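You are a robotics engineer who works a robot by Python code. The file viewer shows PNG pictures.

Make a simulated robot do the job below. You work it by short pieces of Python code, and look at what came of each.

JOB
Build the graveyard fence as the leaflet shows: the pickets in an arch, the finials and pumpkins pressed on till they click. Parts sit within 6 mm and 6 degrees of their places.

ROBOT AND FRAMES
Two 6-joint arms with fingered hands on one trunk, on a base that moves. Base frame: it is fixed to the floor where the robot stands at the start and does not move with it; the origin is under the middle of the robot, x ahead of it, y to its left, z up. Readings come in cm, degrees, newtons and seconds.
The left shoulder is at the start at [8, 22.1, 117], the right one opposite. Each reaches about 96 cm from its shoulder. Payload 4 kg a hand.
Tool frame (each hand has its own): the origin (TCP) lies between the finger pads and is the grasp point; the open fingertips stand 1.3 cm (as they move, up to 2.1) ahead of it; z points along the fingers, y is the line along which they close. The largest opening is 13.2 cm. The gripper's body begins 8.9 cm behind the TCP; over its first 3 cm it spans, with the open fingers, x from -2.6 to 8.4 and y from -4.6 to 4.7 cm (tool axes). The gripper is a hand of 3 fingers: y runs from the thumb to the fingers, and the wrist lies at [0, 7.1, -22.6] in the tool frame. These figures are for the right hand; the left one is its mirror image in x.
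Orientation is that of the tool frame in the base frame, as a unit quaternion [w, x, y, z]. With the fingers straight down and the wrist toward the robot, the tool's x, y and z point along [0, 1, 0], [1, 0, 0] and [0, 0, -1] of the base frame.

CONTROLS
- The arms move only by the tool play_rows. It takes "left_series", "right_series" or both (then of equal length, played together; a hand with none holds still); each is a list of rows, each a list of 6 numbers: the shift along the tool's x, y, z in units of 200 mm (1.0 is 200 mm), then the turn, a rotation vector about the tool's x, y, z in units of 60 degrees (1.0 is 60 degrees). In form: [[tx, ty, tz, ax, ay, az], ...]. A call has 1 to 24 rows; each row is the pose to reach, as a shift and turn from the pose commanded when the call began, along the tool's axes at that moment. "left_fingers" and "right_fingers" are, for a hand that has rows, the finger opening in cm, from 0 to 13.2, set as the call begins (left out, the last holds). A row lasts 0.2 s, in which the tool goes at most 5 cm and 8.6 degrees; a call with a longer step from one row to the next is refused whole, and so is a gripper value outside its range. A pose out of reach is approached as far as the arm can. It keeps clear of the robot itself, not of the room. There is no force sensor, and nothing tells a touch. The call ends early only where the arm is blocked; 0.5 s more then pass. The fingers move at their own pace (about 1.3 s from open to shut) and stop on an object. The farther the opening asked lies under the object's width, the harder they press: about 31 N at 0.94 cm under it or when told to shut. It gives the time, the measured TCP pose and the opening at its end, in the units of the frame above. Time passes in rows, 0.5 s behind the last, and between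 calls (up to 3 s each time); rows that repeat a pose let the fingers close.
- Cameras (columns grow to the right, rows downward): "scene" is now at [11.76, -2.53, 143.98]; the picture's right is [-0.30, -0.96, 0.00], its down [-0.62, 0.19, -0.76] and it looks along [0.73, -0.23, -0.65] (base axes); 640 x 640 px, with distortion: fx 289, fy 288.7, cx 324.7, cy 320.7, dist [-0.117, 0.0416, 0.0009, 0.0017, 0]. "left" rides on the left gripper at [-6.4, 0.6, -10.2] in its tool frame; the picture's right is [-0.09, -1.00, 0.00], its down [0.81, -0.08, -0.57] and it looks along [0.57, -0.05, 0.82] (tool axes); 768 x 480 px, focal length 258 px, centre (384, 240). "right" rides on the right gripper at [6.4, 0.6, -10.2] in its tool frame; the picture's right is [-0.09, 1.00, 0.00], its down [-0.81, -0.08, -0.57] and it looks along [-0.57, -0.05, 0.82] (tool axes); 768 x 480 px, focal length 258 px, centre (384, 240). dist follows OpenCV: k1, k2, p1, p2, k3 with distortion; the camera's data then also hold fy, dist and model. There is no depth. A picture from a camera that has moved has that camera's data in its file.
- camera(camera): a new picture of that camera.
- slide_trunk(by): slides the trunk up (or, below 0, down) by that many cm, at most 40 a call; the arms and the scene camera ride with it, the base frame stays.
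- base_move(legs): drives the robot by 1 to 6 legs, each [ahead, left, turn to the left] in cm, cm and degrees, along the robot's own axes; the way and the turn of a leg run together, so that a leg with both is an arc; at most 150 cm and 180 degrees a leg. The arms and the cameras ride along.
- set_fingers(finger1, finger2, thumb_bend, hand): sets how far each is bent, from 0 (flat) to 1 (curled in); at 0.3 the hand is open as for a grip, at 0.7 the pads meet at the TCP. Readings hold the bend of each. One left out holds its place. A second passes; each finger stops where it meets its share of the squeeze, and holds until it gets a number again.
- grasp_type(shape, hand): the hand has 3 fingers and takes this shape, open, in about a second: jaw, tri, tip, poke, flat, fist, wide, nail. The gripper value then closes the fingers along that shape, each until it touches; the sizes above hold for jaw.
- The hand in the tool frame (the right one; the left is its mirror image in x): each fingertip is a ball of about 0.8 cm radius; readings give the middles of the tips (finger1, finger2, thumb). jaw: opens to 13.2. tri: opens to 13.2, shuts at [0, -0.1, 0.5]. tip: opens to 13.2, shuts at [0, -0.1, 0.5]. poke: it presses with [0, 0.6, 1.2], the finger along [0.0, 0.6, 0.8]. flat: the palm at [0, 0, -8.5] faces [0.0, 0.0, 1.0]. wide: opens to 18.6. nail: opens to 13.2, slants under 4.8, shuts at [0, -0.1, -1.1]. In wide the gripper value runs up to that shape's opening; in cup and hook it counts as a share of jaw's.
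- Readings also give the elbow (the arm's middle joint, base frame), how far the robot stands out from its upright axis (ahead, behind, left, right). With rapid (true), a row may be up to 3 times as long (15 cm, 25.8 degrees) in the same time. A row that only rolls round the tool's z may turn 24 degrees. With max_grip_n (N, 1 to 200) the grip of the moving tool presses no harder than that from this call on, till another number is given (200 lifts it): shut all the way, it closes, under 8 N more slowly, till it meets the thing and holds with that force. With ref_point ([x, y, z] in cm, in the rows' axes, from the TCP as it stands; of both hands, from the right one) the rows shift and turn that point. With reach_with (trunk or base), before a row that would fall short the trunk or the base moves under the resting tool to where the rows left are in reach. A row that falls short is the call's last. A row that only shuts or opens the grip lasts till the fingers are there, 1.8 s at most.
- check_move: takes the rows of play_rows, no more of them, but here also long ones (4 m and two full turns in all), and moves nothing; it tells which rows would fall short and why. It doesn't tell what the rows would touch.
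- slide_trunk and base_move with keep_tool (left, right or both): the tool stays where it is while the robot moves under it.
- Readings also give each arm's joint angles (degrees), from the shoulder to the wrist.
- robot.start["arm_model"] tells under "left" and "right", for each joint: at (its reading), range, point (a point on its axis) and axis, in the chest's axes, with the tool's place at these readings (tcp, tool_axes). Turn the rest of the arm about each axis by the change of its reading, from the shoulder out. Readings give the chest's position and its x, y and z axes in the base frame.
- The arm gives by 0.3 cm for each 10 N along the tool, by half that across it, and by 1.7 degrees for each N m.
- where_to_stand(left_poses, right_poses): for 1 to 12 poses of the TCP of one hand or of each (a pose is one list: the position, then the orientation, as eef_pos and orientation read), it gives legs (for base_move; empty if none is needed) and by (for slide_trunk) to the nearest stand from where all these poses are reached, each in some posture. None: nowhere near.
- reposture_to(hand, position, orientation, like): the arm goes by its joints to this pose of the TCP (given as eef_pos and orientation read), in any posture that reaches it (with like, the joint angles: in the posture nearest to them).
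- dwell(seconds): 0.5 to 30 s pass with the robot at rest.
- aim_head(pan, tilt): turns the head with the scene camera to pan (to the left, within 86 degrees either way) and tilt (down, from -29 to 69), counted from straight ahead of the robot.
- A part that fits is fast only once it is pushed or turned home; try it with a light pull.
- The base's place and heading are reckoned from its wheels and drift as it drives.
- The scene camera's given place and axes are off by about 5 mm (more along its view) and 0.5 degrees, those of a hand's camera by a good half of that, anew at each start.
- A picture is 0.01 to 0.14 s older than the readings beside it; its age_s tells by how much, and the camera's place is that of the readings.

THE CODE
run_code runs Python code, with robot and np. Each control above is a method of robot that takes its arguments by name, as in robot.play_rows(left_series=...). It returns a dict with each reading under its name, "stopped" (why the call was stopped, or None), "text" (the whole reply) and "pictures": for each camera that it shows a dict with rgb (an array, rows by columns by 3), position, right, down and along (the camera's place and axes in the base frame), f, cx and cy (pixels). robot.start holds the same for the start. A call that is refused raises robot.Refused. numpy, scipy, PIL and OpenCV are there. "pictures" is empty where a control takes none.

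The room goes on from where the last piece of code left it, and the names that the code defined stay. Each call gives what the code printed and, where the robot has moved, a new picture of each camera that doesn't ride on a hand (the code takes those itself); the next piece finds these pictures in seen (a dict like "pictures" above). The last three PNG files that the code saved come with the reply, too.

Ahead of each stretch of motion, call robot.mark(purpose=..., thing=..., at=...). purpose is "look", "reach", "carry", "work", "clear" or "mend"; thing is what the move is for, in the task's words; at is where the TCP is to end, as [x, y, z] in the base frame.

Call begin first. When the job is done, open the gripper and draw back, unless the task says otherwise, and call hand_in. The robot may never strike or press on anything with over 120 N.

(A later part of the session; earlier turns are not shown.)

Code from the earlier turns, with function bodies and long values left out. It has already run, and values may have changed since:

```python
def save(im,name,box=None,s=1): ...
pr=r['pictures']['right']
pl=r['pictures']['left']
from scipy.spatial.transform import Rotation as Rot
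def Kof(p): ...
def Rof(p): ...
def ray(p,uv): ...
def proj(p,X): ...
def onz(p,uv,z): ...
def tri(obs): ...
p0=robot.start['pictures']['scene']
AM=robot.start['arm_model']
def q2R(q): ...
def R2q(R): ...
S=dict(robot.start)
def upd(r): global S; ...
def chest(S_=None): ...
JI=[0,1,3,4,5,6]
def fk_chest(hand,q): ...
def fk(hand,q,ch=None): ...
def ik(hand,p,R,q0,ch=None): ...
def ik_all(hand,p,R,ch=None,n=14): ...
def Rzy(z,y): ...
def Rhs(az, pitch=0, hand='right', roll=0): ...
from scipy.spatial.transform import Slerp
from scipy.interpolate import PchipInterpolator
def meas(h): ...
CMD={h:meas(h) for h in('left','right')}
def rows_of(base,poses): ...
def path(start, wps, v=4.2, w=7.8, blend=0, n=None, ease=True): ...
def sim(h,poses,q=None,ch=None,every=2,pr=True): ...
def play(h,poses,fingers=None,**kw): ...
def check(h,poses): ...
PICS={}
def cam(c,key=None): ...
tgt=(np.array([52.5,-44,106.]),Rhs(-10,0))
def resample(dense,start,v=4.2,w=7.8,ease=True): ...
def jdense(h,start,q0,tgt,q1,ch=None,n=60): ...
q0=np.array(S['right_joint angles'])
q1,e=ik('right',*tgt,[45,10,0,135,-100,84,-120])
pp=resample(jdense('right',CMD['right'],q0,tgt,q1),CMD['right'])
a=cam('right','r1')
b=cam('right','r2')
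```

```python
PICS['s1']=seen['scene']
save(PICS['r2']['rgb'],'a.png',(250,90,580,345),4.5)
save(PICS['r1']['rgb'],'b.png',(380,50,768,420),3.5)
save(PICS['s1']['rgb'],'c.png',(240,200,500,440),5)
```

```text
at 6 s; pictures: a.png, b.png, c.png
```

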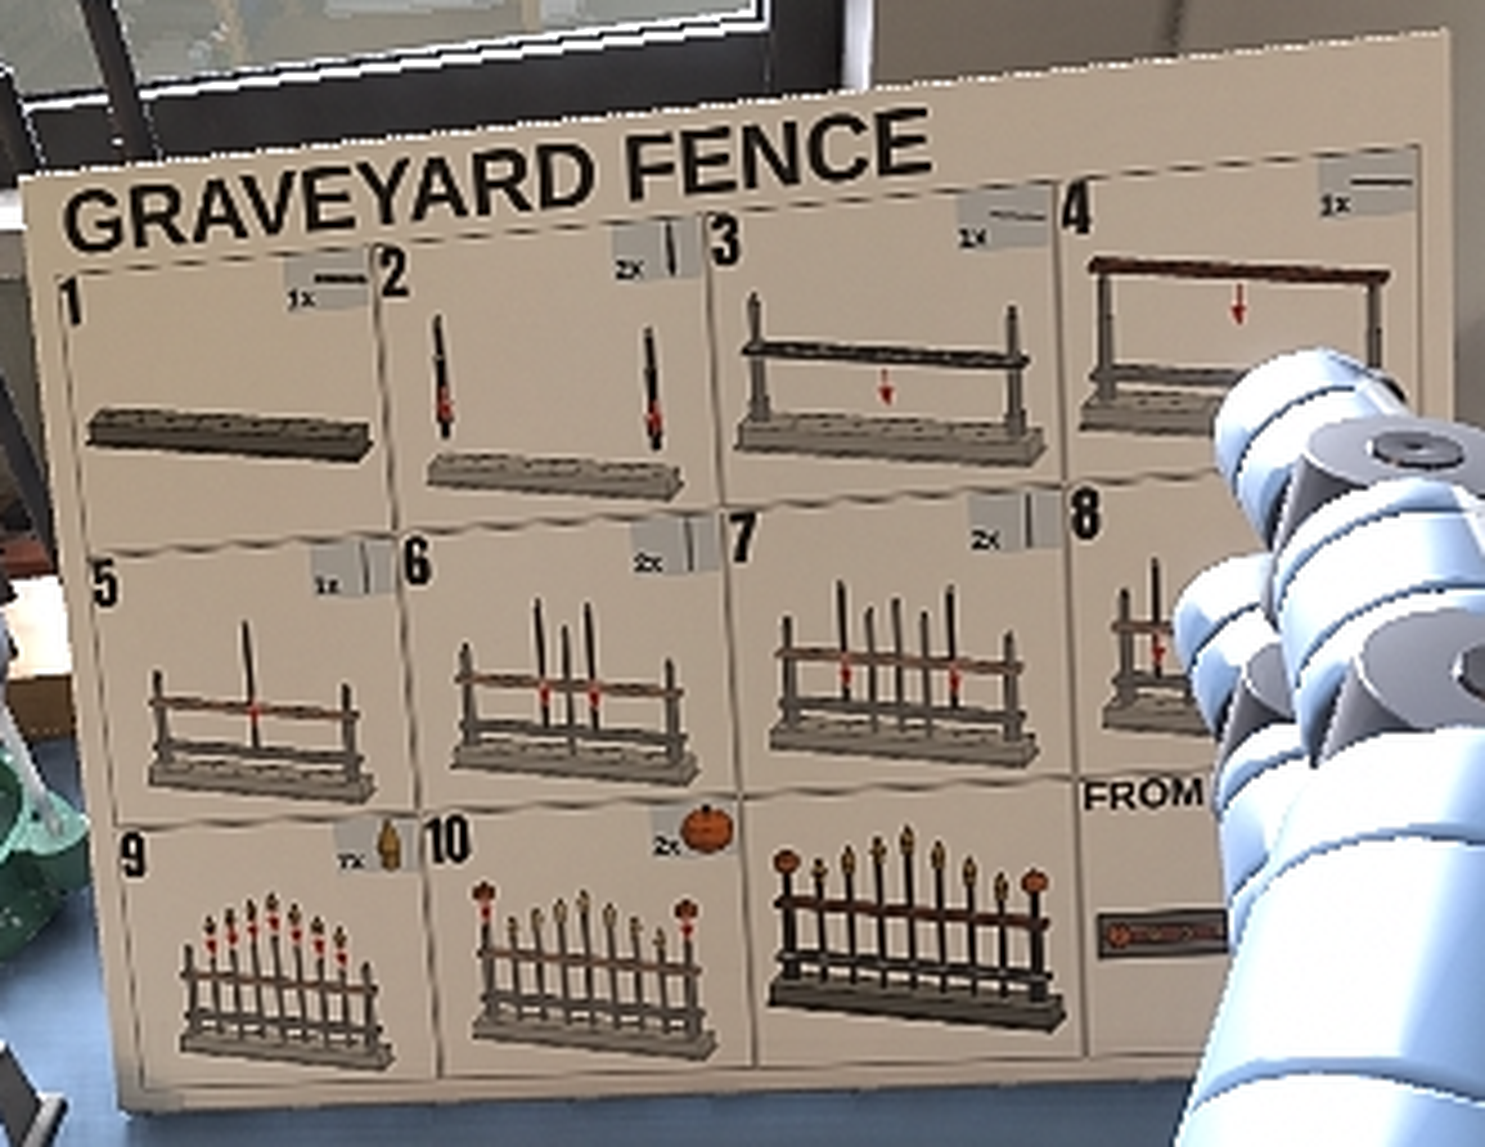

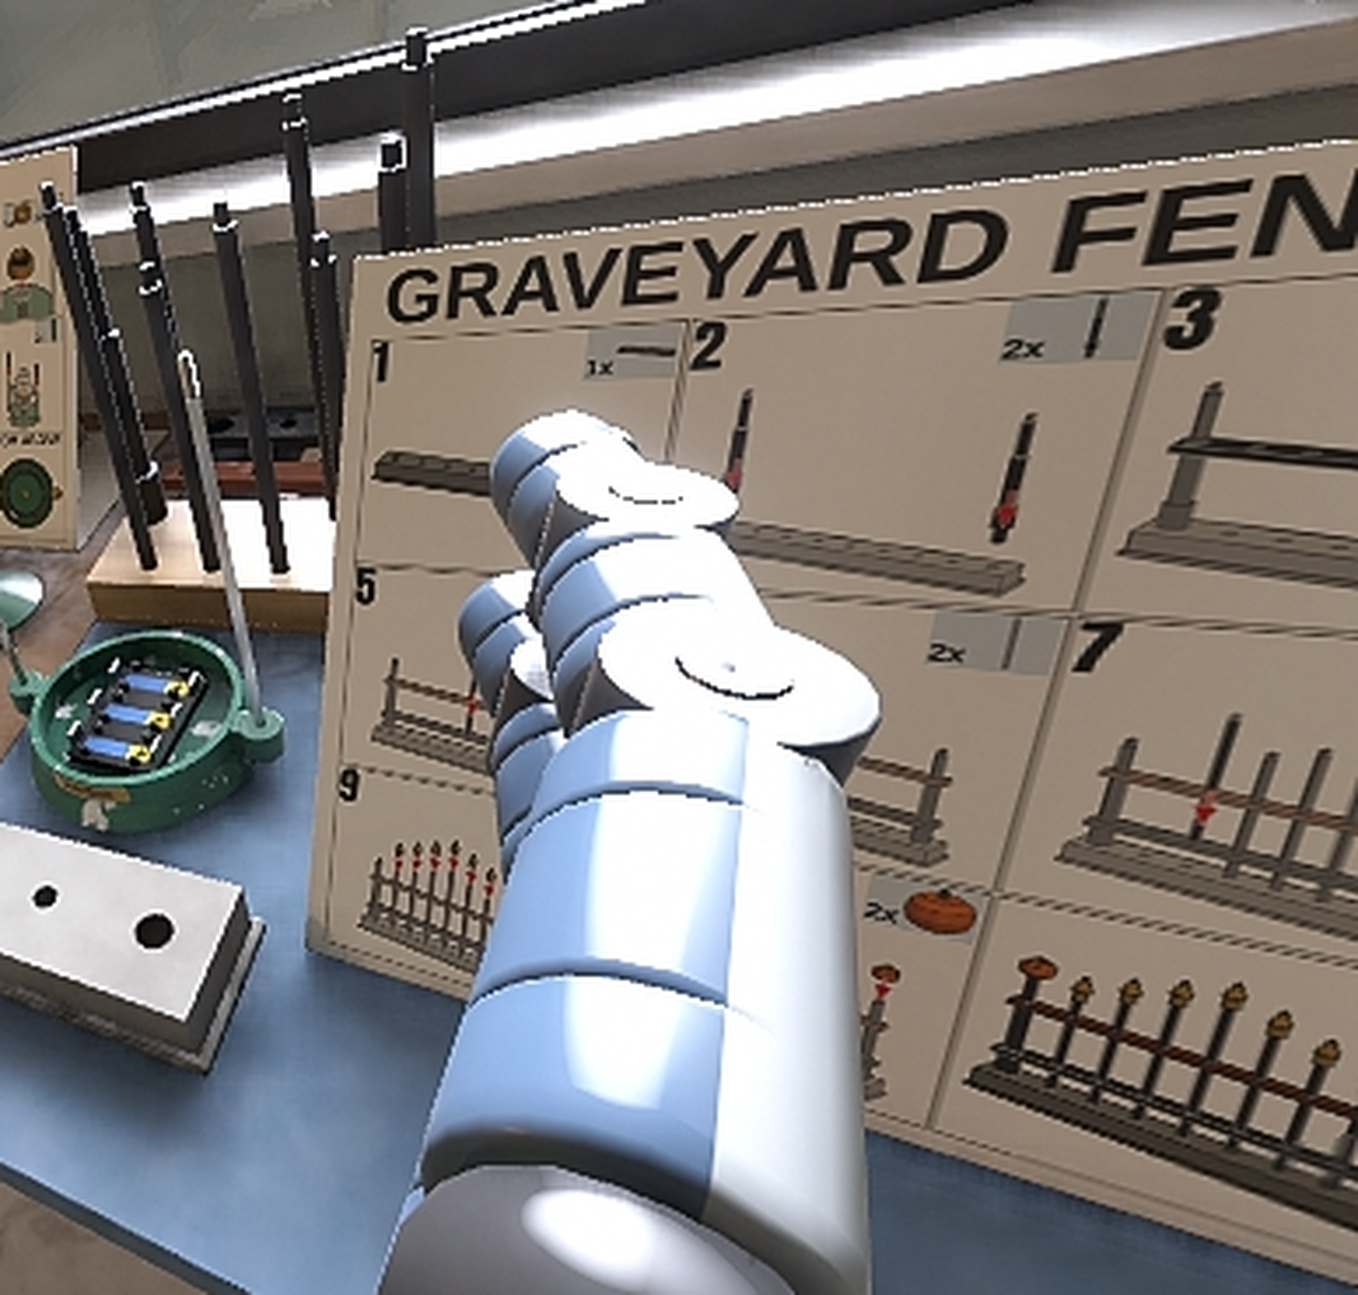

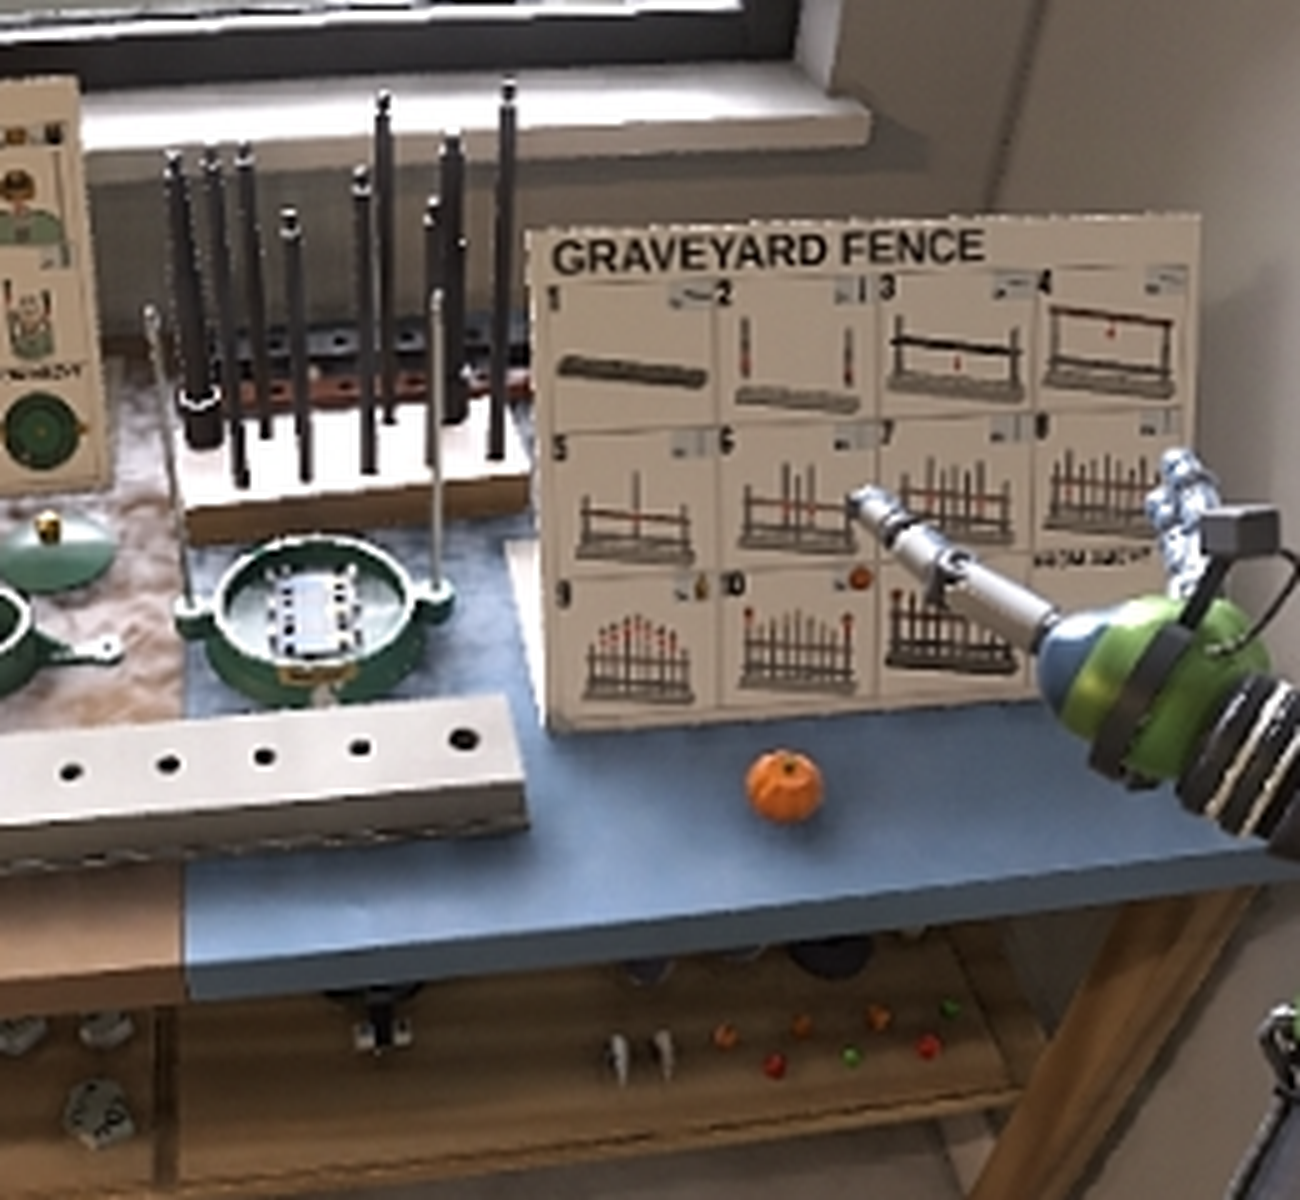

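```python
s1,r1,r2=PICS['s1'],PICS['r1'],PICS['r2']
def c_(x,y): return (240+x/5-.5,200+y/5-.5)
def b_(x,y): return (380+x/3.5-.5,50+y/3.5-.5)
def a_(x,y): return (250+x/4.5-.5,90+y/4.5-.5)
def f_(x,y): return (x/1.6-.5,y/1.6-.5)
def T(n,obs):
    X,e=tri(obs); print(n,X,np.round(e,1).tolist()); return X
T('leaf TL',[(s1,c_(528,228)),(r1,b_(355,258)),(r2,a_(20,178))])
T('leaf TR',[(s1,c_(1200,213)),(r2,a_(1447,30))])
T('leaf BL',[(s1,c_(550,735)),(r1,b_(308,950)),(r2,a_(120,1115))])
T('hole9',[(s1,c_(464,739)),(r1,b_(154,931))])
T('hole8',[(s1,c_(360,748)),(r1,b_(44,897))])
T('hole1',[(s1,(175.6,360.2)),(r1,f_(427,426))])
T('seam',[(s1,c_(187,968)),(r1,f_(519,563)),(r2,f_(65,745))])
T('corner',[(s1,(502,371)),(r2,f_(1185,712))])
T('pumpkin stem',[(s1,c_(789,765)),(r2,f_(565,591))])
T('tall R',[(s1,c_(509,82)),(r1,b_(416,32)),(r2,f_(430,129))])
T('tall 2',[(s1,c_(383,93)),(r1,b_(291,98)),(r2,f_(395,158))])
T('post R',[(s1,c_(452,133)),(r1,b_(391,138))])
T('post L',[(s1,c_(174,152)),(r1,b_(72,208))])
T('P1',[(s1,c_(211,150)),(r1,b_(46,185)),(r2,f_(263,178))])
T('P2',[(s1,c_(244,145)),(r1,b_(137,185))])
T('P3',[(s1,c_(290,210)),(r1,b_(148,264))])
T('P4',[(s1,c_(362,168)),(r1,b_(221,203))])
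T('P5',[(s1,c_(432,198)),(r1,b_(321,233))])
T('lantern rod R',[(s1,c_(438,290)),(r1,b_(185,352))])
T('lantern rod L',[(s1,c_(150,308)),(r1,f_(562,252)),(r2,f_(146,259))])
T('rack FL',[(s1,c_(186,508)),(r1,b_(88,583))])
T('finial L',[(s1,(196.5,325)),(r1,f_(491,368)),(r2,f_(62,457))])
T('lantern leaf TR',[(s1,c_(78,77)),(r1,b_(76,148)),(r2,f_(309,184))])
T('lantern leaf TL',[(s1,(141,223)),(r1,f_(477,184)),(r2,f_(52,211))])
save(s1['rgb'],'a.png',(0,230,280,460),5)
save(r1['rgb'],'b.png',(90,60,420,330),4.5)
```

```text
leaf TL [ 83.82 -30.98 106.24] [[-0.5, 1.5], [0.9, -1.7], [-0.1, -1.7]]
leaf TR [ 76.2  -73.46 105.98] [[-0.1, 0.0], [0.4, -0.1]]
leaf BL [ 68.13 -28.14  80.7 ] [[0.4, 0.9], [-0.1, -1.1], [-0.5, -0.8]]
hole9 [ 66.03 -21.89  84.36] [[0.6, 0.8], [-0.6, -1.8]]
hole8 [ 67.07 -16.    84.37] [[0.5, 0.9], [-0.4, -1.7]]
hole1 [73.99 21.92 84.35] [[0.3, 0.8], [-0.1, -0.9]]
seam [58.44 -3.88 79.79] [[0.3, 0.9], [0.6, -0.5], [-1.5, -1.2]]
corner [ 45.35 -68.19  82.72] [[7.2, -4.5], [-33.4, 8.9]]
pumpkin stem [ 59.27 -39.23  83.57] [[0.4, 0.7], [-0.8, -2.1]]
tall R [ 93.35 -33.01 111.49] [[-0.6, 1.1], [0.9, -1.4], [0.1, -1.2]]
tall 2 [100.12 -26.86 108.98] [[-0.5, 1.2], [1.0, -1.5], [-0.3, -1.0]]
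post R [ 99.24 -31.42 106.2 ] [[-0.2, 0.6], [0.5, -1.4]]
post L [101.56 -13.24 106.17] [[-0.2, 1.1], [0.2, -1.9]]
P1 [ 95.13 -14.72 108.92] [[-0.2, 0.4], [1.1, -0.5], [-1.3, -0.5]]
P2 [100.61 -17.73 106.6 ] [[-0.1, 0.6], [0.2, -1.0]]
P3 [ 94.71 -19.3  104.23] [[-0.1, 1.1], [0.2, -2.0]]
P4 [ 94.08 -23.85 106.66] [[-0.2, 1.3], [0.5, -2.5]]
P5 [ 93.95 -28.4  104.17] [[-0.2, 0.9], [0.4, -1.9]]
lantern rod R [ 80.36 -24.55 105.14] [[-0.0, 1.0], [0.2, -2.1]]
lantern rod L [ 83.64  -8.88 104.86] [[-0.0, 1.2], [0.3, -1.8], [-0.6, -0.2]]
rack FL [ 93.2  -10.46  83.84] [[0.3, 1.1], [-0.1, -1.6]]
finial L [87.   16.34 85.07] [[-0.1, 0.9], [1.4, -0.4], [-3.1, -0.5]]
lantern leaf TR [117.68  -8.63 106.01] [[-0.4, 1.4], [0.7, -1.4], [-0.5, -1.0]]
lantern leaf TL [124.25  32.16 106.46] [[-0.3, 1.6], [1.4, -0.8], [-2.9, -1.7]]
at 6 s; pictures: a.png, b.png
```

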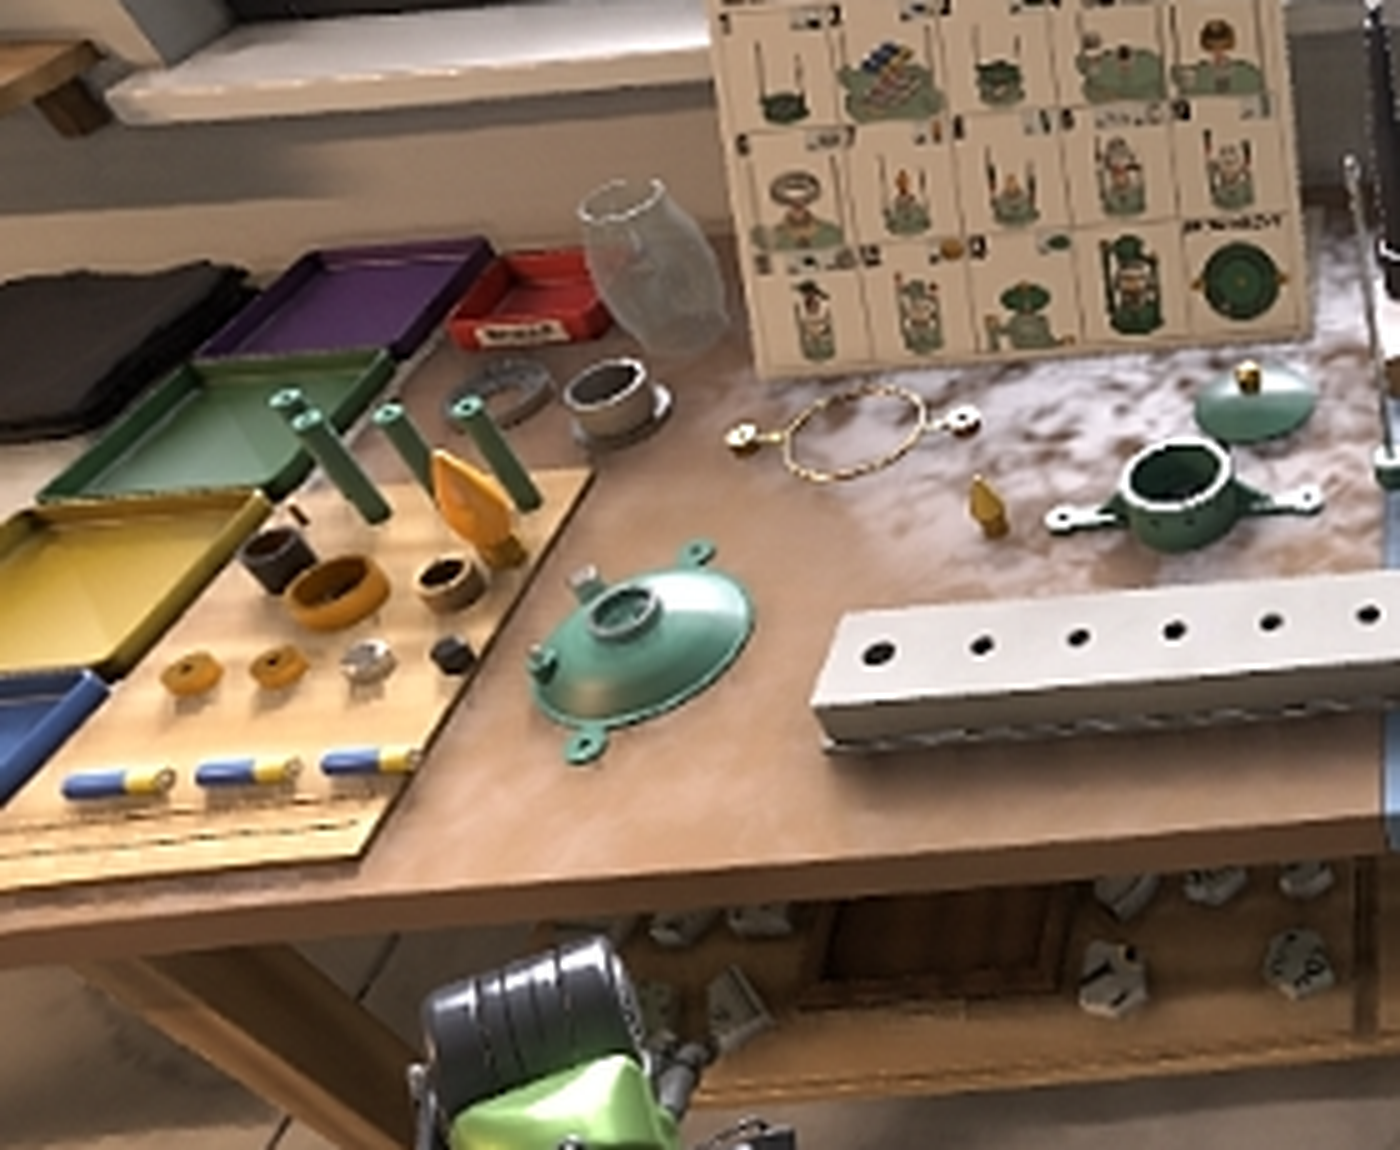

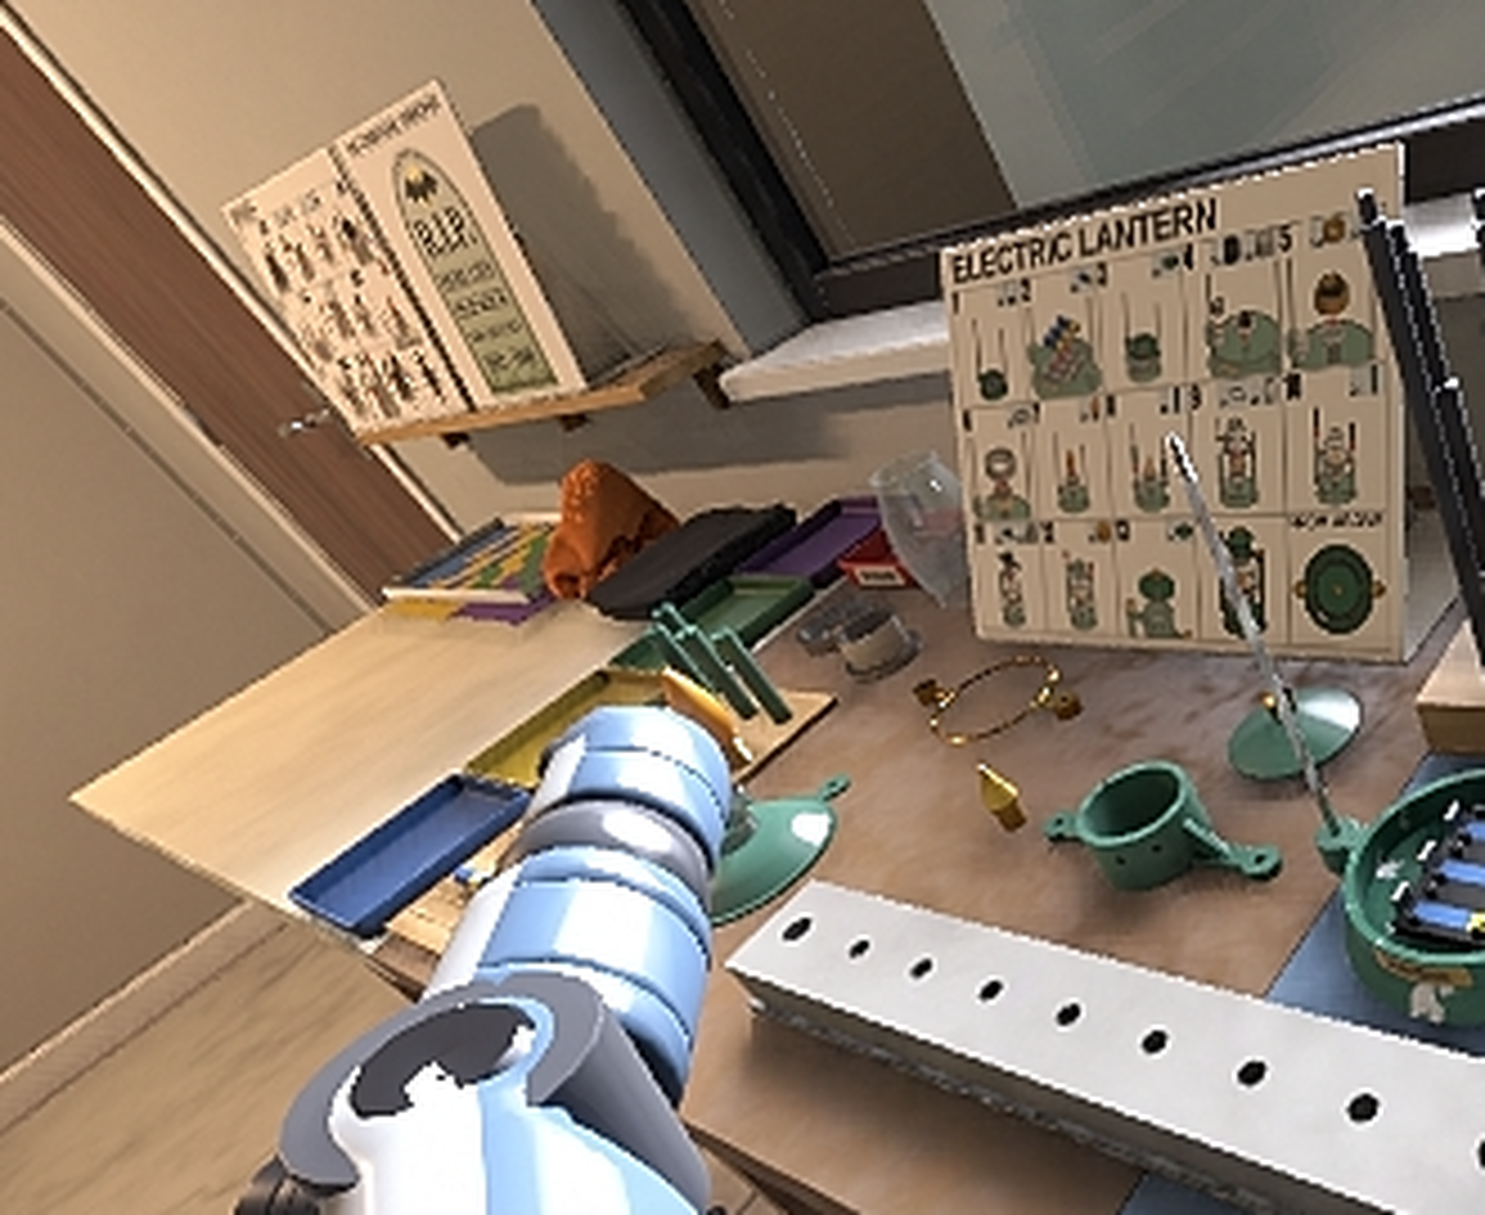

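```python
TH=np.radians(-10.3)
BU=np.array([np.cos(TH),np.sin(TH),0]);BV=np.array([-np.sin(TH),np.cos(TH),0]);BZ=np.array([0,0,1.]);RB=np.c_[BU,BV,BZ]
def toB(X): return np.array(X)@RB
def frB(X): return np.array(X,float)@RB.T
def onu(p,uv,u):
    d=ray(p,uv);o=np.array(p['position']);return o+d*(u-o@BU)/(d@BU)
print('leg foot',toB(onz(s1,(431,459),0)),toB(onz(s1,(440,459),0)))
for z in (10,15,20,25,30,35,40,50): print(z,'shelf edge top',toB(onz(s1,(277,436),z)),'bottom',toB(onz(s1,(277,442),z)),'right end',toB(onz(s1,(441,417),z)), 'base front',onz(s1,(345,567),z))
print('left cam leg foot',toB(onz(pl,(405,172),0)),toB(onz(pl,(358,310),0)))
print('wall',toB(onz(s1,(457,480),0)),toB(onz(s1,(447,455),0)))
print('table back',toB(onz(s1,(265,271),80)),'corner',toB(onz(r2,f_(1185,712),80)))
for n,uv in dict(redL=c_(240,385),redR=c_(525,375),darkL=c_(240,345),darkR=c_(525,330)).items(): print(n,toB(onz(s1,uv,82)))
for n,uv in dict(redL=b_(170,468),redR=b_(315,465),darkL=b_(200,420),darkR=b_(310,415)).items(): print(n,toB(onz(r1,uv,82)))
save(pr['rgb'],'a.png',(0,0,420,140),3)
save(s1['rgb'],'b.png',(200,380,520,640),4)
save(r1['rgb'],'c.png',(400,140,490,240),10)
```

```text
leg foot [ 66.28 -60.93   0.  ] [ 65.58 -65.49   0.  ]
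10 shelf edge top [83.33 14.6  10.  ] bottom [80.17 14.62 10.  ] right end [ 83.1  -70.44  10.  ] base front [ 25.28 -14.58  10.  ]
15 shelf edge top [80.67 14.04 15.  ] bottom [77.62 14.06 15.  ] right end [ 80.44 -67.83  15.  ] base front [ 24.77 -14.13  15.  ]
20 shelf edge top [78.   13.47 20.  ] bottom [75.07 13.49 20.  ] right end [ 77.79 -65.22  20.  ] base front [ 24.26 -13.69  20.  ]
25 shelf edge top [75.34 12.91 25.  ] bottom [72.53 12.93 25.  ] right end [ 75.13 -62.61  25.  ] base front [ 23.76 -13.24  25.  ]
30 shelf edge top [72.67 12.35 30.  ] bottom [69.98 12.37 30.  ] right end [ 72.48 -60.    30.  ] base front [ 23.25 -12.79  30.  ]
35 shelf edge top [70.01 11.78 35.  ] bottom [67.43 11.8  35.  ] right end [ 69.82 -57.39  35.  ] base front [ 22.74 -12.35  35.  ]
40 shelf edge top [67.34 11.22 40.  ] bottom [64.89 11.24 40.  ] right end [ 67.16 -54.78  40.  ] base front [ 22.23 -11.9   40.  ]
50 shelf edge top [62.01 10.09 50.  ] bottom [59.79 10.11 50.  ] right end [ 61.85 -49.56  50.  ] base front [ 21.21 -11.01  50.  ]
left cam leg foot [65.37 87.02  0.  ] [ 66.72 189.66   0.  ]
wall [ 54.46 -69.63   0.  ] [ 67.01 -69.91   0.  ]
table back [122.1   12.17  80.  ] corner [ 58.09 -64.69  80.  ]
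redL [113.04   2.46  82.  ]
redR [111.74 -20.68  82.  ]
darkL [119.45   2.34  82.  ]
darkR [119.   -21.95  82.  ]
redL [110.69   7.58  82.  ]
redR [111.1   -4.43  82.  ]
darkL [118.48   7.95  82.  ]
darkR [118.71  -1.77  82.  ]
at 6 s; pictures: a.png, b.png, c.png
```

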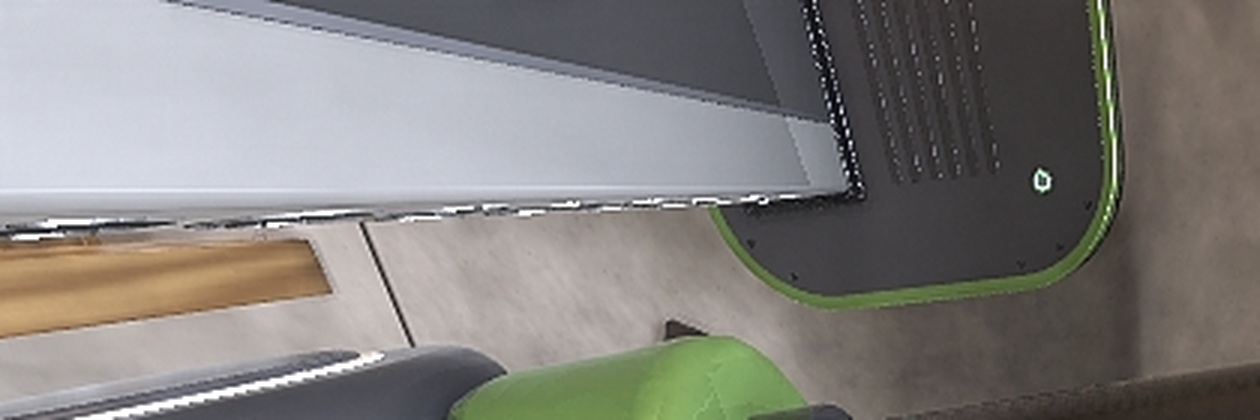

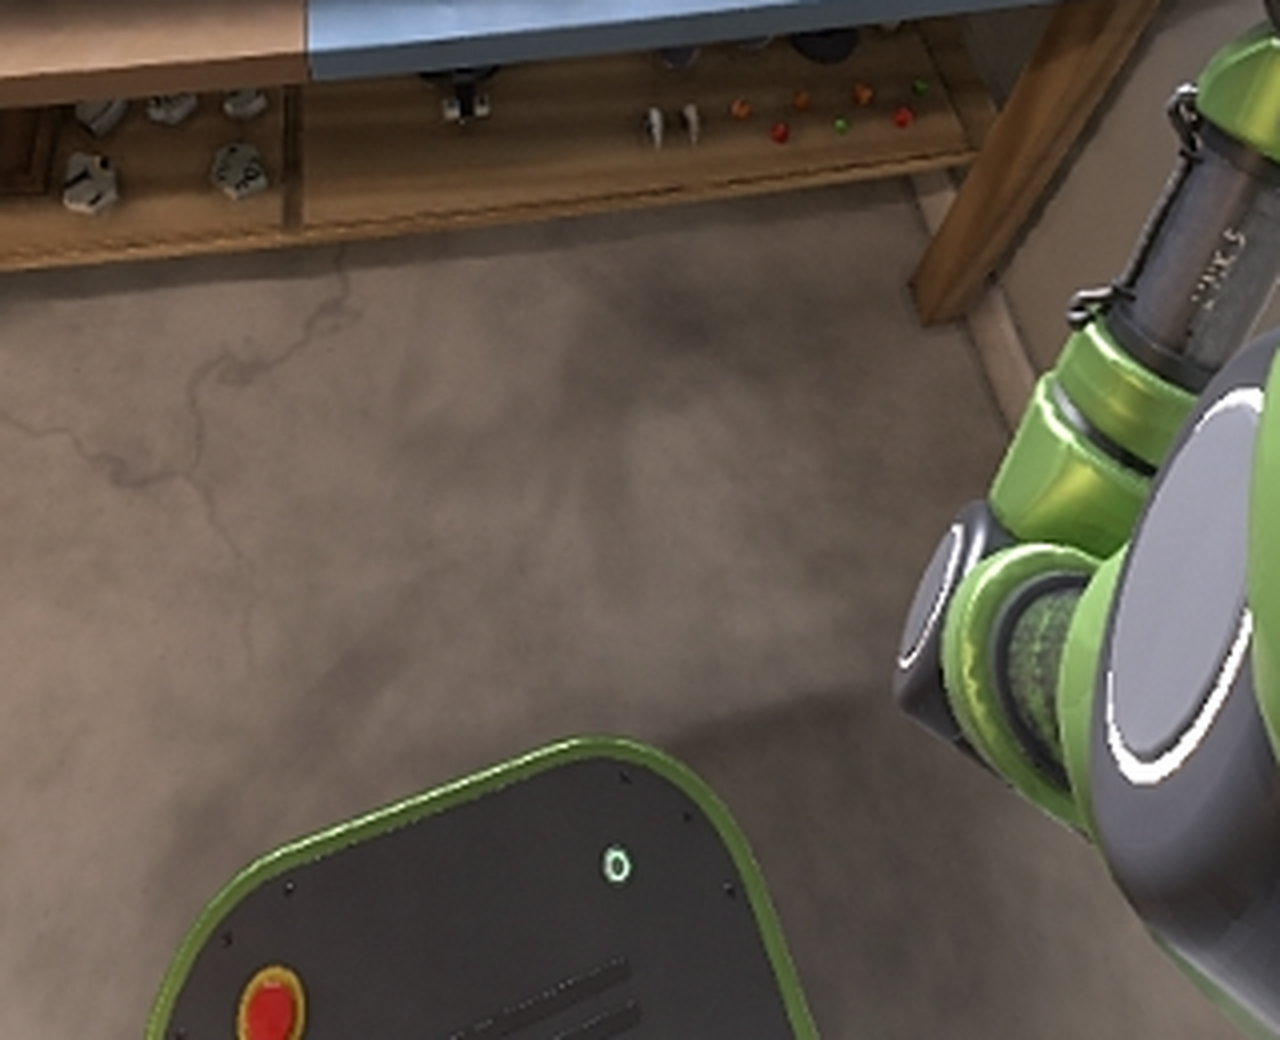

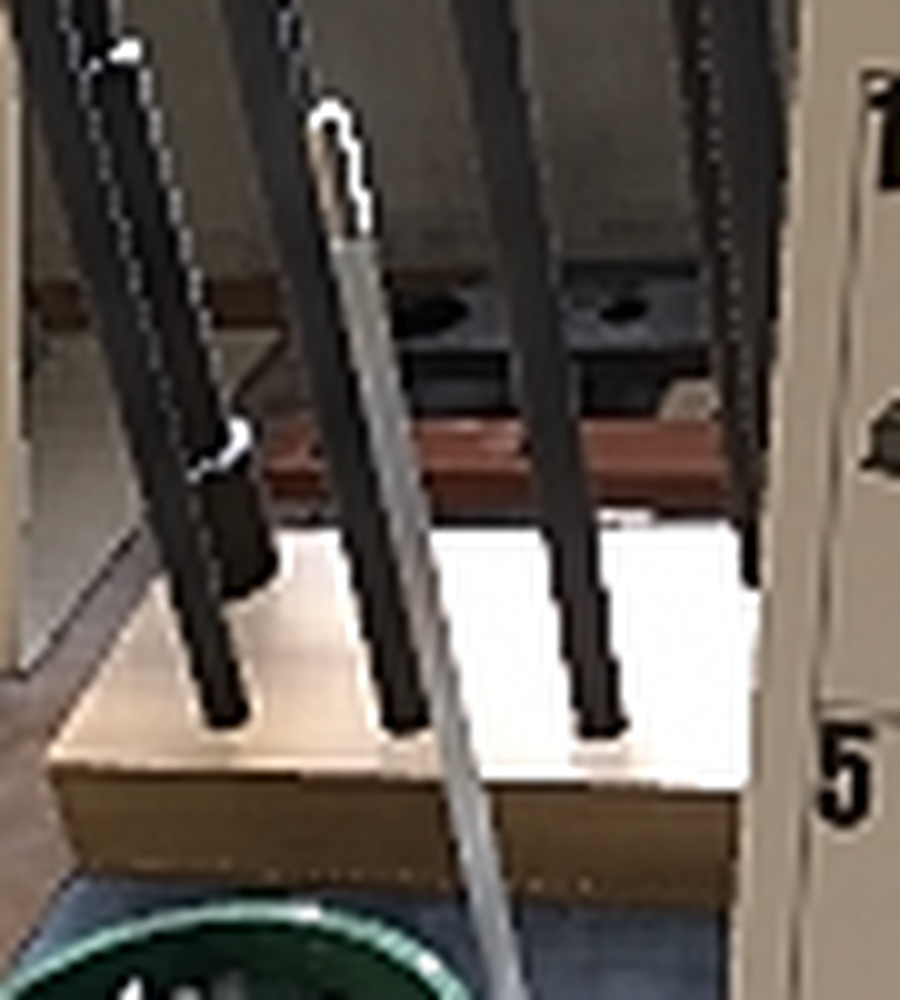

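```python
Z0={h:fk_chest(h,np.zeros(7)) for h in('left','right')}
def Ry_(a): c,s=np.cos(a),np.sin(a); return np.array([[c,0,s],[0,1,0],[-s,0,c]])
def Rz_(a): c,s=np.cos(a),np.sin(a); return np.array([[c,-s,0],[s,c,0],[0,0,1]])
def Rx_(a): c,s=np.cos(a),np.sin(a); return np.array([[1,0,0],[0,c,-s],[0,s,c]])
# joint axes at zero
def axes0(h):
    out=[]
    for j in JI:
        q=np.zeros(7);q[j]=1; out.append(np.round(Rot.from_matrix(fk_chest(h,q)[1]@Z0[h][1].T).as_rotvec()/np.radians(1),2))
    return np.array(out)
print(axes0('right'),axes0('left'))
WT=Z0['right'][1].T@(Z0['right'][2][5]-Z0['right'][0]); print('wrist in tool',WT)
```

```text
[[ 0.  0. -1.]
 [-0. -1. -0.]
 [-0. -1. -0.]
 [ 0.  0. -1.]
 [-0. -1. -0.]
 [ 0.  0. -1.]] [[-0. -0.  1.]
 [ 0. -1. -0.]
 [ 0. -1. -0.]
 [-0. -0.  1.]
 [ 0. -1. -0.]
 [-0. -0.  1.]]
wrist in tool [ -0.     7.07 -22.56]
at 6 s; pictures: none, as the robot has not moved
```

```python
L1=np.hypot(3.9,37.49);A1=np.arctan2(3.9,37.49);L2=np.hypot(3.69,34.21);A2=np.arctan2(-3.69,34.21)
def aik(p,R,sh,hd,h='right',flip=False):
    # p,R,sh in any z-up frame, hd: heading of the chest there (deg). returns q(7), elbow, wrist, distance
    W=np.array(p)+R@WT; H=Rz_(np.radians(hd)); w=H.T@(W-sh); sg=-1 if h=='right' else 1
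    yaw=np.arctan2(w[1],w[0]); r=np.hypot(w[0],w[1]); D=np.hypot(r,w[2])
    c=(L1**2+D**2-L2**2)/(2*L1*D); b=np.arctan2(r,-w[2]); a1=b-np.arccos(np.clip(c,-1,1))
    E=np.array([L1*np.sin(a1),-L1*np.cos(a1)]); a2=np.arctan2(r-E[0],-(w[2]-E[1]))
    q2=a1-A1; q3=(a2-A2-q2+np.pi)%(2*np.pi)-np.pi
    M=(Rz_(yaw)@Ry_(-q2-q3)).T@H.T@R@Z0[h][1].T
    e=Rot.from_matrix(M).as_euler('ZYZ')  # Rz(a)Ry(b)Rz(c), b>=0
    a,bb,cc=e
    if not flip: a,bb,cc=a+np.pi,-bb,cc+np.pi
    wr=lambda x:(np.degrees(x)+180)%360-180
    q=np.array([wr(sg*yaw),np.degrees(q2),0,np.degrees(q3),wr(sg*a),-np.degrees(bb),wr(sg*cc)])
    return q,sh+H@np.array([E[0]*np.cos(yaw),E[0]*np.sin(yaw),E[1]]),W,D
c,C=chest(); print(aik(*meas('right'),c+C@np.array([7.68,-22.13,0]),0),S['right_joint angles'])
LIM=np.array(AM['right']['range'])
def margin(q,D):
    m=np.minimum(q-LIM[:,0],LIM[:,1]-q); m[2]=99
    return min(m.min(),(71.5-D)*5)
def Rd(yaw,tilt=0):
    # fingers down; yaw: direction (deg) from fingers to thumb (-y), 0 = thumb away from the robot along u; tilt: fingers lean toward the thumb side
    a=np.radians(yaw); t=np.radians(tilt); f=np.array([np.cos(a),np.sin(a),0])
    return Rzy(f*np.sin(t)-BZ*np.cos(t),-f*np.cos(t)-BZ*np.sin(t))
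rack=[(102.3,5.1,103),(103.2,-13.2,103),(102.2,.5,103.6),(103.3,-8.5,106),(96.2,2.5,106),(97.7,-15.8,108.5),(96.6,-2,101),(97.5,-11,101)]
fen=[(68.9,34.8,104),(68.9,34.8,115),(68.9,-9.7,104),(68.9,-9.7,115),(68.9,12.5,108),(68.9,12.5,131),(68.9,-3.7,101),(68.9,-3.7,124),(68.9,28.8,101),(68.9,28.8,124)]
res=[]
for zs in (145,150,158):
  for us in range(30,56,4):
    for vs in range(-40,40,5):
        sh=np.array([us,vs,zs],float); best={}
        for nm,L in(('r',rack),('f',fen)):
            o=[]
            for yaw in range(-60,61,15):
                R=Rd(yaw); o.append((min(margin(*[aik(p,R,sh,10)[k] for k in(0,3)]) for p in L),yaw))
            best[nm]=max(o)
        res.append((min(best['r'][0],best['f'][0]),zs,us,vs,best))
res.sort(key=lambda x:-x[0])
for r_ in res[:25]: print(np.round(r_[0],1),r_[1:4],{k:(round(float(v[0]),1),v[1]) for k,v in r_[4].items()})
```

```text
(array([  50.08,    8.66,    0.  ,  135.83,  -98.1 ,   84.28, -124.81]), array([ 14.16, -29.51,  80.43]), array([ 28.84, -47.05, 106.13]), np.float64(34.120344942448405)) [50.5, 8.8, 0.0, 135.7, -97.7, 84.3, -125.0]
-1.5 (158, 54, -30) {'r': (16.0, -30), 'f': (-1.5, 30)}
-1.6 (158, 50, -30) {'r': (15.2, -30), 'f': (-1.6, 30)}
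-2.8 (158, 38, -20) {'r': (3.1, 45), 'f': (-2.8, 0)}
-2.8 (158, 46, -25) {'r': (11.8, -30), 'f': (-2.8, 15)}
-3.0 (158, 38, -25) {'r': (-3.0, 45), 'f': (-0.8, 0)}
-3.5 (158, 46, -30) {'r': (6.2, -15), 'f': (-3.5, 15)}
-3.9 (150, 38, -30) {'r': (-0.6, 60), 'f': (-3.9, 15)}
-3.9 (158, 42, -25) {'r': (8.9, 60), 'f': (-3.9, 0)}
-4.9 (158, 34, -15) {'r': (-3.9, 30), 'f': (-4.9, -15)}
-5.2 (150, 46, -35) {'r': (8.5, -15), 'f': (-5.2, 30)}
-5.2 (158, 38, -5) {'r': (9.3, 45), 'f': (-5.2, 15)}
-5.5 (158, 50, -25) {'r': (19.2, -45), 'f': (-5.5, 15)}
-5.5 (150, 34, -25) {'r': (-4.3, 45), 'f': (-5.5, 0)}
-5.7 (158, 34, -10) {'r': (-0.6, 30), 'f': (-5.7, -15)}
-5.9 (158, 42, -20) {'r': (11.1, 60), 'f': (-5.9, 0)}
-6.0 (158, 34, 5) {'r': (-6.0, -30), 'f': (-6.0, 0)}
-6.0 (158, 54, -35) {'r': (13.4, -30), 'f': (-6.0, 45)}
-6.6 (158, 34, -5) {'r': (0.2, -30), 'f': (-6.6, 15)}
-6.8 (150, 38, -25) {'r': (8.6, 60), 'f': (-6.8, 15)}
-6.9 (150, 42, -30) {'r': (5.0, 60), 'f': (-6.9, 15)}
-7.4 (158, 34, 0) {'r': (-2.9, -30), 'f': (-7.4, 60)}
-7.5 (158, 42, -15) {'r': (13.4, 60), 'f': (-7.5, 0)}
-7.6 (158, 38, -15) {'r': (6.1, 60), 'f': (-7.6, 30)}
-7.7 (150, 50, -35) {'r': (17.1, -30), 'f': (-7.7, 30)}
-7.7 (158, 42, -10) {'r': (15.7, 60), 'f': (-7.7, 30)}
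at 6 s; pictures: none, as the robot has not moved
```

```python
fen2=[[(68.9,34.8,104),(68.9,34.8,112)],[(68.9,-9.7,104),(68.9,-9.7,112)],[(68.9,12.5,108),(68.9,12.5,131)],[(68.9,7.1,106),(68.9,7.1,128.5)],[(68.9,1.7,103),(68.9,1.7,126)],[(68.9,-3.7,101),(68.9,-3.7,124)],[(68.9,23.3,103),(68.9,23.3,126)],[(68.9,28.8,101),(68.9,28.8,124)]]
rack2=[[p,(p[0],p[1],p[2]+8)] for p in rack]
def bestyaw(L,sh,hd,yaws,tilt=0):
    return max((round(float(min(margin(*[aik(p,Rd(y,tilt),sh,hd)[k] for k in(0,3)]) for p in L)),1),y) for y in yaws)
res=[]
for zs in (152,158):
  for us in range(34,54,4):
    for vs in range(-30,40,5):
        sh=np.array([us,vs,zs],float)
        a=[bestyaw(L,sh,10,range(-50,51,10)) for L in rack2]; b=[bestyaw(L,sh,10,range(-50,51,10)) for L in fen2]
        res.append((min(min(a)[0],min(b)[0]),(zs,us,vs),a,b))
res.sort(key=lambda x:-x[0])
for r_ in res[:12]: print(r_[0],r_[1],'\n   ',r_[2],'\n   ',r_[3])
```

```text
3.4 (158, 46, -30) 
    [(10.8, -10), (22.0, -50), (16.0, -20), (20.3, -40), (21.1, -30), (18.1, -40), (22.7, -40), (20.4, -40)] 
    [(6.6, 40), (13.9, -10), (3.4, 30), (3.7, 30), (3.5, 30), (5.7, 20), (14.4, 20), (15.5, 20)]
2.1 (158, 42, -25) 
    [(8.2, -10), (19.9, -50), (13.6, -20), (19.5, -50), (21.6, -40), (18.5, -50), (22.1, -50), (21.5, -50)] 
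    [(14.9, 20), (14.0, -20), (2.4, 30), (2.1, 20), (4.2, 20), (4.7, 10), (12.3, 20), (16.2, 10)]
2.0 (158, 50, -30) 
    [(18.2, -20), (20.2, -50), (22.3, -40), (20.9, -40), (18.5, -20), (15.2, -30), (20.7, -30), (21.1, -40)] 
    [(8.9, 40), (10.9, -10), (2.8, 40), (2.0, 40), (3.4, 30), (2.4, 20), (11.9, 30), (17.3, 20)]
1.3 (158, 38, -20) 
    [(3.6, 50), (13.5, 50), (9.2, -20), (14.3, -40), (21.1, -50), (17.9, -50), (19.4, -40), (19.9, -50)] 
    [(19.9, 0), (16.1, -30), (1.3, 20), (1.3, 10), (4.4, 10), (5.7, 0), (10.7, 10), (15.5, 10)]
0.6 (158, 42, -30) 
    [(0.6, 10), (17.6, -40), (9.1, -10), (16.1, -30), (20.4, -30), (18.2, -40), (19.5, -30), (22.6, -50)] 
    [(1.1, 40), (16.9, -10), (4.6, 30), (4.3, 20), (6.0, 20), (6.0, 10), (13.8, 10), (12.0, 20)]
0.1 (158, 46, -25) 
    [(15.9, -20), (20.7, -50), (21.5, -40), (20.9, -50), (19.8, -30), (16.7, -40), (21.7, -40), (22.0, -50)] 
    [(16.2, 20), (10.2, -20), (0.1, 30), (1.3, 30), (2.5, 20), (0.8, 0), (10.9, 20), (15.1, 20)]
-0.3 (158, 42, -20) 
    [(13.6, -20), (19.0, -50), (16.8, -40), (20.3, -50), (21.1, -40), (18.3, -50), (22.5, -50), (20.0, -50)] 
    [(21.3, 0), (11.5, -40), (-0.3, 30), (0.3, 20), (2.3, 10), (1.5, -10), (10.8, 20), (12.9, 10)]
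-1.0 (152, 38, -30) 
    [(-1.0, 10), (13.7, -30), (5.7, -10), (15.3, -30), (19.6, -30), (17.6, -40), (18.5, -30), (21.9, -50)] 
    [(3.4, 30), (12.8, -10), (1.5, 30), (-0.8, 20), (-0.6, 20), (0.1, 20), (11.4, 20), (14.8, 10)]
-1.1 (158, 34, -10) 
    [(1.1, -10), (2.8, -30), (5.0, -20), (7.3, -30), (20.5, -50), (18.3, 50), (15.8, -40), (15.4, -50)] 
    [(21.0, -10), (18.3, -50), (-1.1, 10), (1.0, 50), (3.5, -10), (6.3, 40), (8.8, 10), (11.1, 0)]
-1.1 (158, 38, -15) 
    [(8.5, 50), (13.1, 50), (12.9, -30), (14.7, -50), (21.7, -50), (16.5, 50), (21.1, -50), (18.2, -50)] 
    [(21.1, -10), (14.6, -40), (-1.1, 20), (0.1, 10), (2.7, 0), (2.7, -10), (8.5, 10), (13.3, 10)]
-2.1 (158, 50, -25) 
    [(22.8, -40), (21.2, -50), (22.0, -40), (19.4, -40), (18.6, -30), (16.8, -40), (20.5, -40), (19.3, -40)] 
    [(19.8, 10), (7.1, -20), (-0.8, 40), (-0.1, 40), (0.5, 30), (-2.1, 0), (11.4, 30), (14.2, 20)]
-2.7 (152, 42, -30) 
    [(8.8, -10), (21.7, -50), (14.8, -20), (19.8, -40), (20.5, -30), (14.9, -40), (21.0, -40), (19.9, -40)] 
    [(9.9, 30), (10.3, -10), (-1.4, 30), (-2.5, 30), (-2.4, 30), (-2.7, 20), (11.1, 20), (14.8, 10)]
at 6 s; pictures: none, as the robot has not moved
```

```python
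q0=np.array(S['left_joint angles']); q1=q0.copy(); q1[0]=78
a=fk('left',q0); b=fk('left',q1)
tl=(b[0]+CMD['left'][0]-a[0], b[1]@a[1].T@CMD['left'][1])
pp=resample(jdense('left',CMD['left'],q0,tl,q1),CMD['left'],v=4.6)
print(len(pp),[toB(p)[0].round(1) for p,R in pp])
r=check('left',pp)
if 'every row' in r['text']:
    robot.mark(purpose='clear',thing='left hand away from the bench edge',at=list(tl[0]))
    play('left',pp)
    l=cam('left','l1'); save(l['rgb'],'a.png')
    print(S['stands out'],S['left_elbow'])
```

```text
14 [np.float64(48.2), np.float64(45.7), np.float64(43.0), np.float64(40.0), np.float64(36.8), np.float64(33.3), np.float64(29.7), np.float64(25.8), np.float64(21.9), np.float64(17.8), np.float64(13.6), np.float64(9.4), np.float64(5.1), np.float64(3.0)]
every row is in reach
left fingertips at the last pose, as now bent (base frame): [[20.9, 79.2, 63.9], [18.8, 80.3, 64.2], [12.9, 68.4, 57.4]]
left t 10.3 at [16.48 74.01 61.15] dev [ 0.04  0.1  -0.01] rot dev [-0.16 -0.21 -0.14] open 13.17 chest z 117.03
[55.1, 29.0, 81.8, 53.7] [11.01, 34.98, 81.68]
at 10 s; pictures: scene, a.png
```

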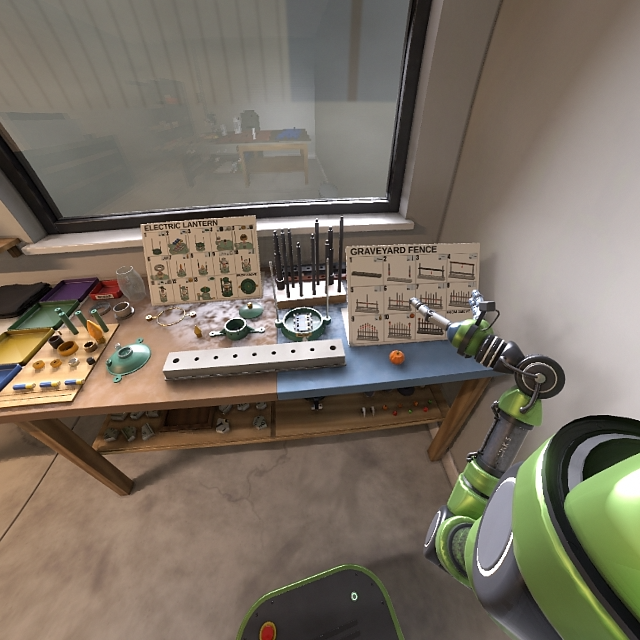

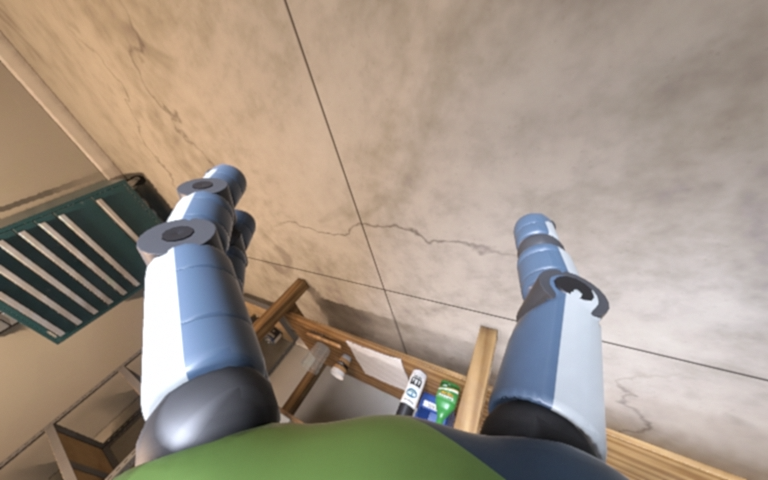

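```python
PICS['s2']=seen['scene']
def body(fn,**kw):
    c0,C0=chest(); r=upd(getattr(robot,fn)(**kw)); c1,C1=chest()
    for h in CMD:
        if kw.get('keep_tool') in(h,'both'): continue
        p,R=CMD[h]; D=C1@C0.T; CMD[h]=(c1+D@(p-c0),D@R)
    print(fn,'stopped',r['stopped'],'t',S['t'],'base',S['robot x, y, heading'],'chest',S['chest position'],S['chest axes'],'right',meas('right')[0],'dev',meas('right')[0]-CMD['right'][0],np.degrees(Rot.from_matrix(meas('right')[1]@CMD['right'][1].T).as_rotvec()))
    return r
robot.mark(purpose='reach',thing='posts in the rack',at=[82.3,-47.5,146])
body('slide_trunk',by=40)
cam('scene','s3'); cam('right','r3')
body('base_move',legs=[[30,-3.5,0]])
cam('scene','s4'); cam('right','r4')
save(PICS['r3']['rgb'],'a.png',None,1.5);save(PICS['r4']['rgb'],'b.png',None,1.8);save(PICS['s3']['rgb'],'c.png',(140,280,520,520),3)
```

```text
slide_trunk stopped None t 15.6 base [0.1, 0.26, 0.0] chest [0.13, 0.12, 156.98] [[1.0, 0.0, -0.0011], [0.0, 1.0, -0.0005], [0.0011, 0.0005, 1.0]] right [ 52.3  -43.96 145.92] dev [-0.16  0.18 -0.04] [ 0.18  0.23 -0.06]
base_move stopped None t 18.7 base [29.46, -4.1, -0.1] chest [29.74, -3.44, 156.97] [[1.0, -0.0025, -0.0006], [0.0025, 1.0, -0.0006], [0.0006, 0.0006, 1.0]] right [ 81.68 -47.73 146.19] dev [-0.28  0.1   0.21] [ 0.26  0.17 -0.16]
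at 19 s; pictures: scene, a.png, b.png, c.png
```

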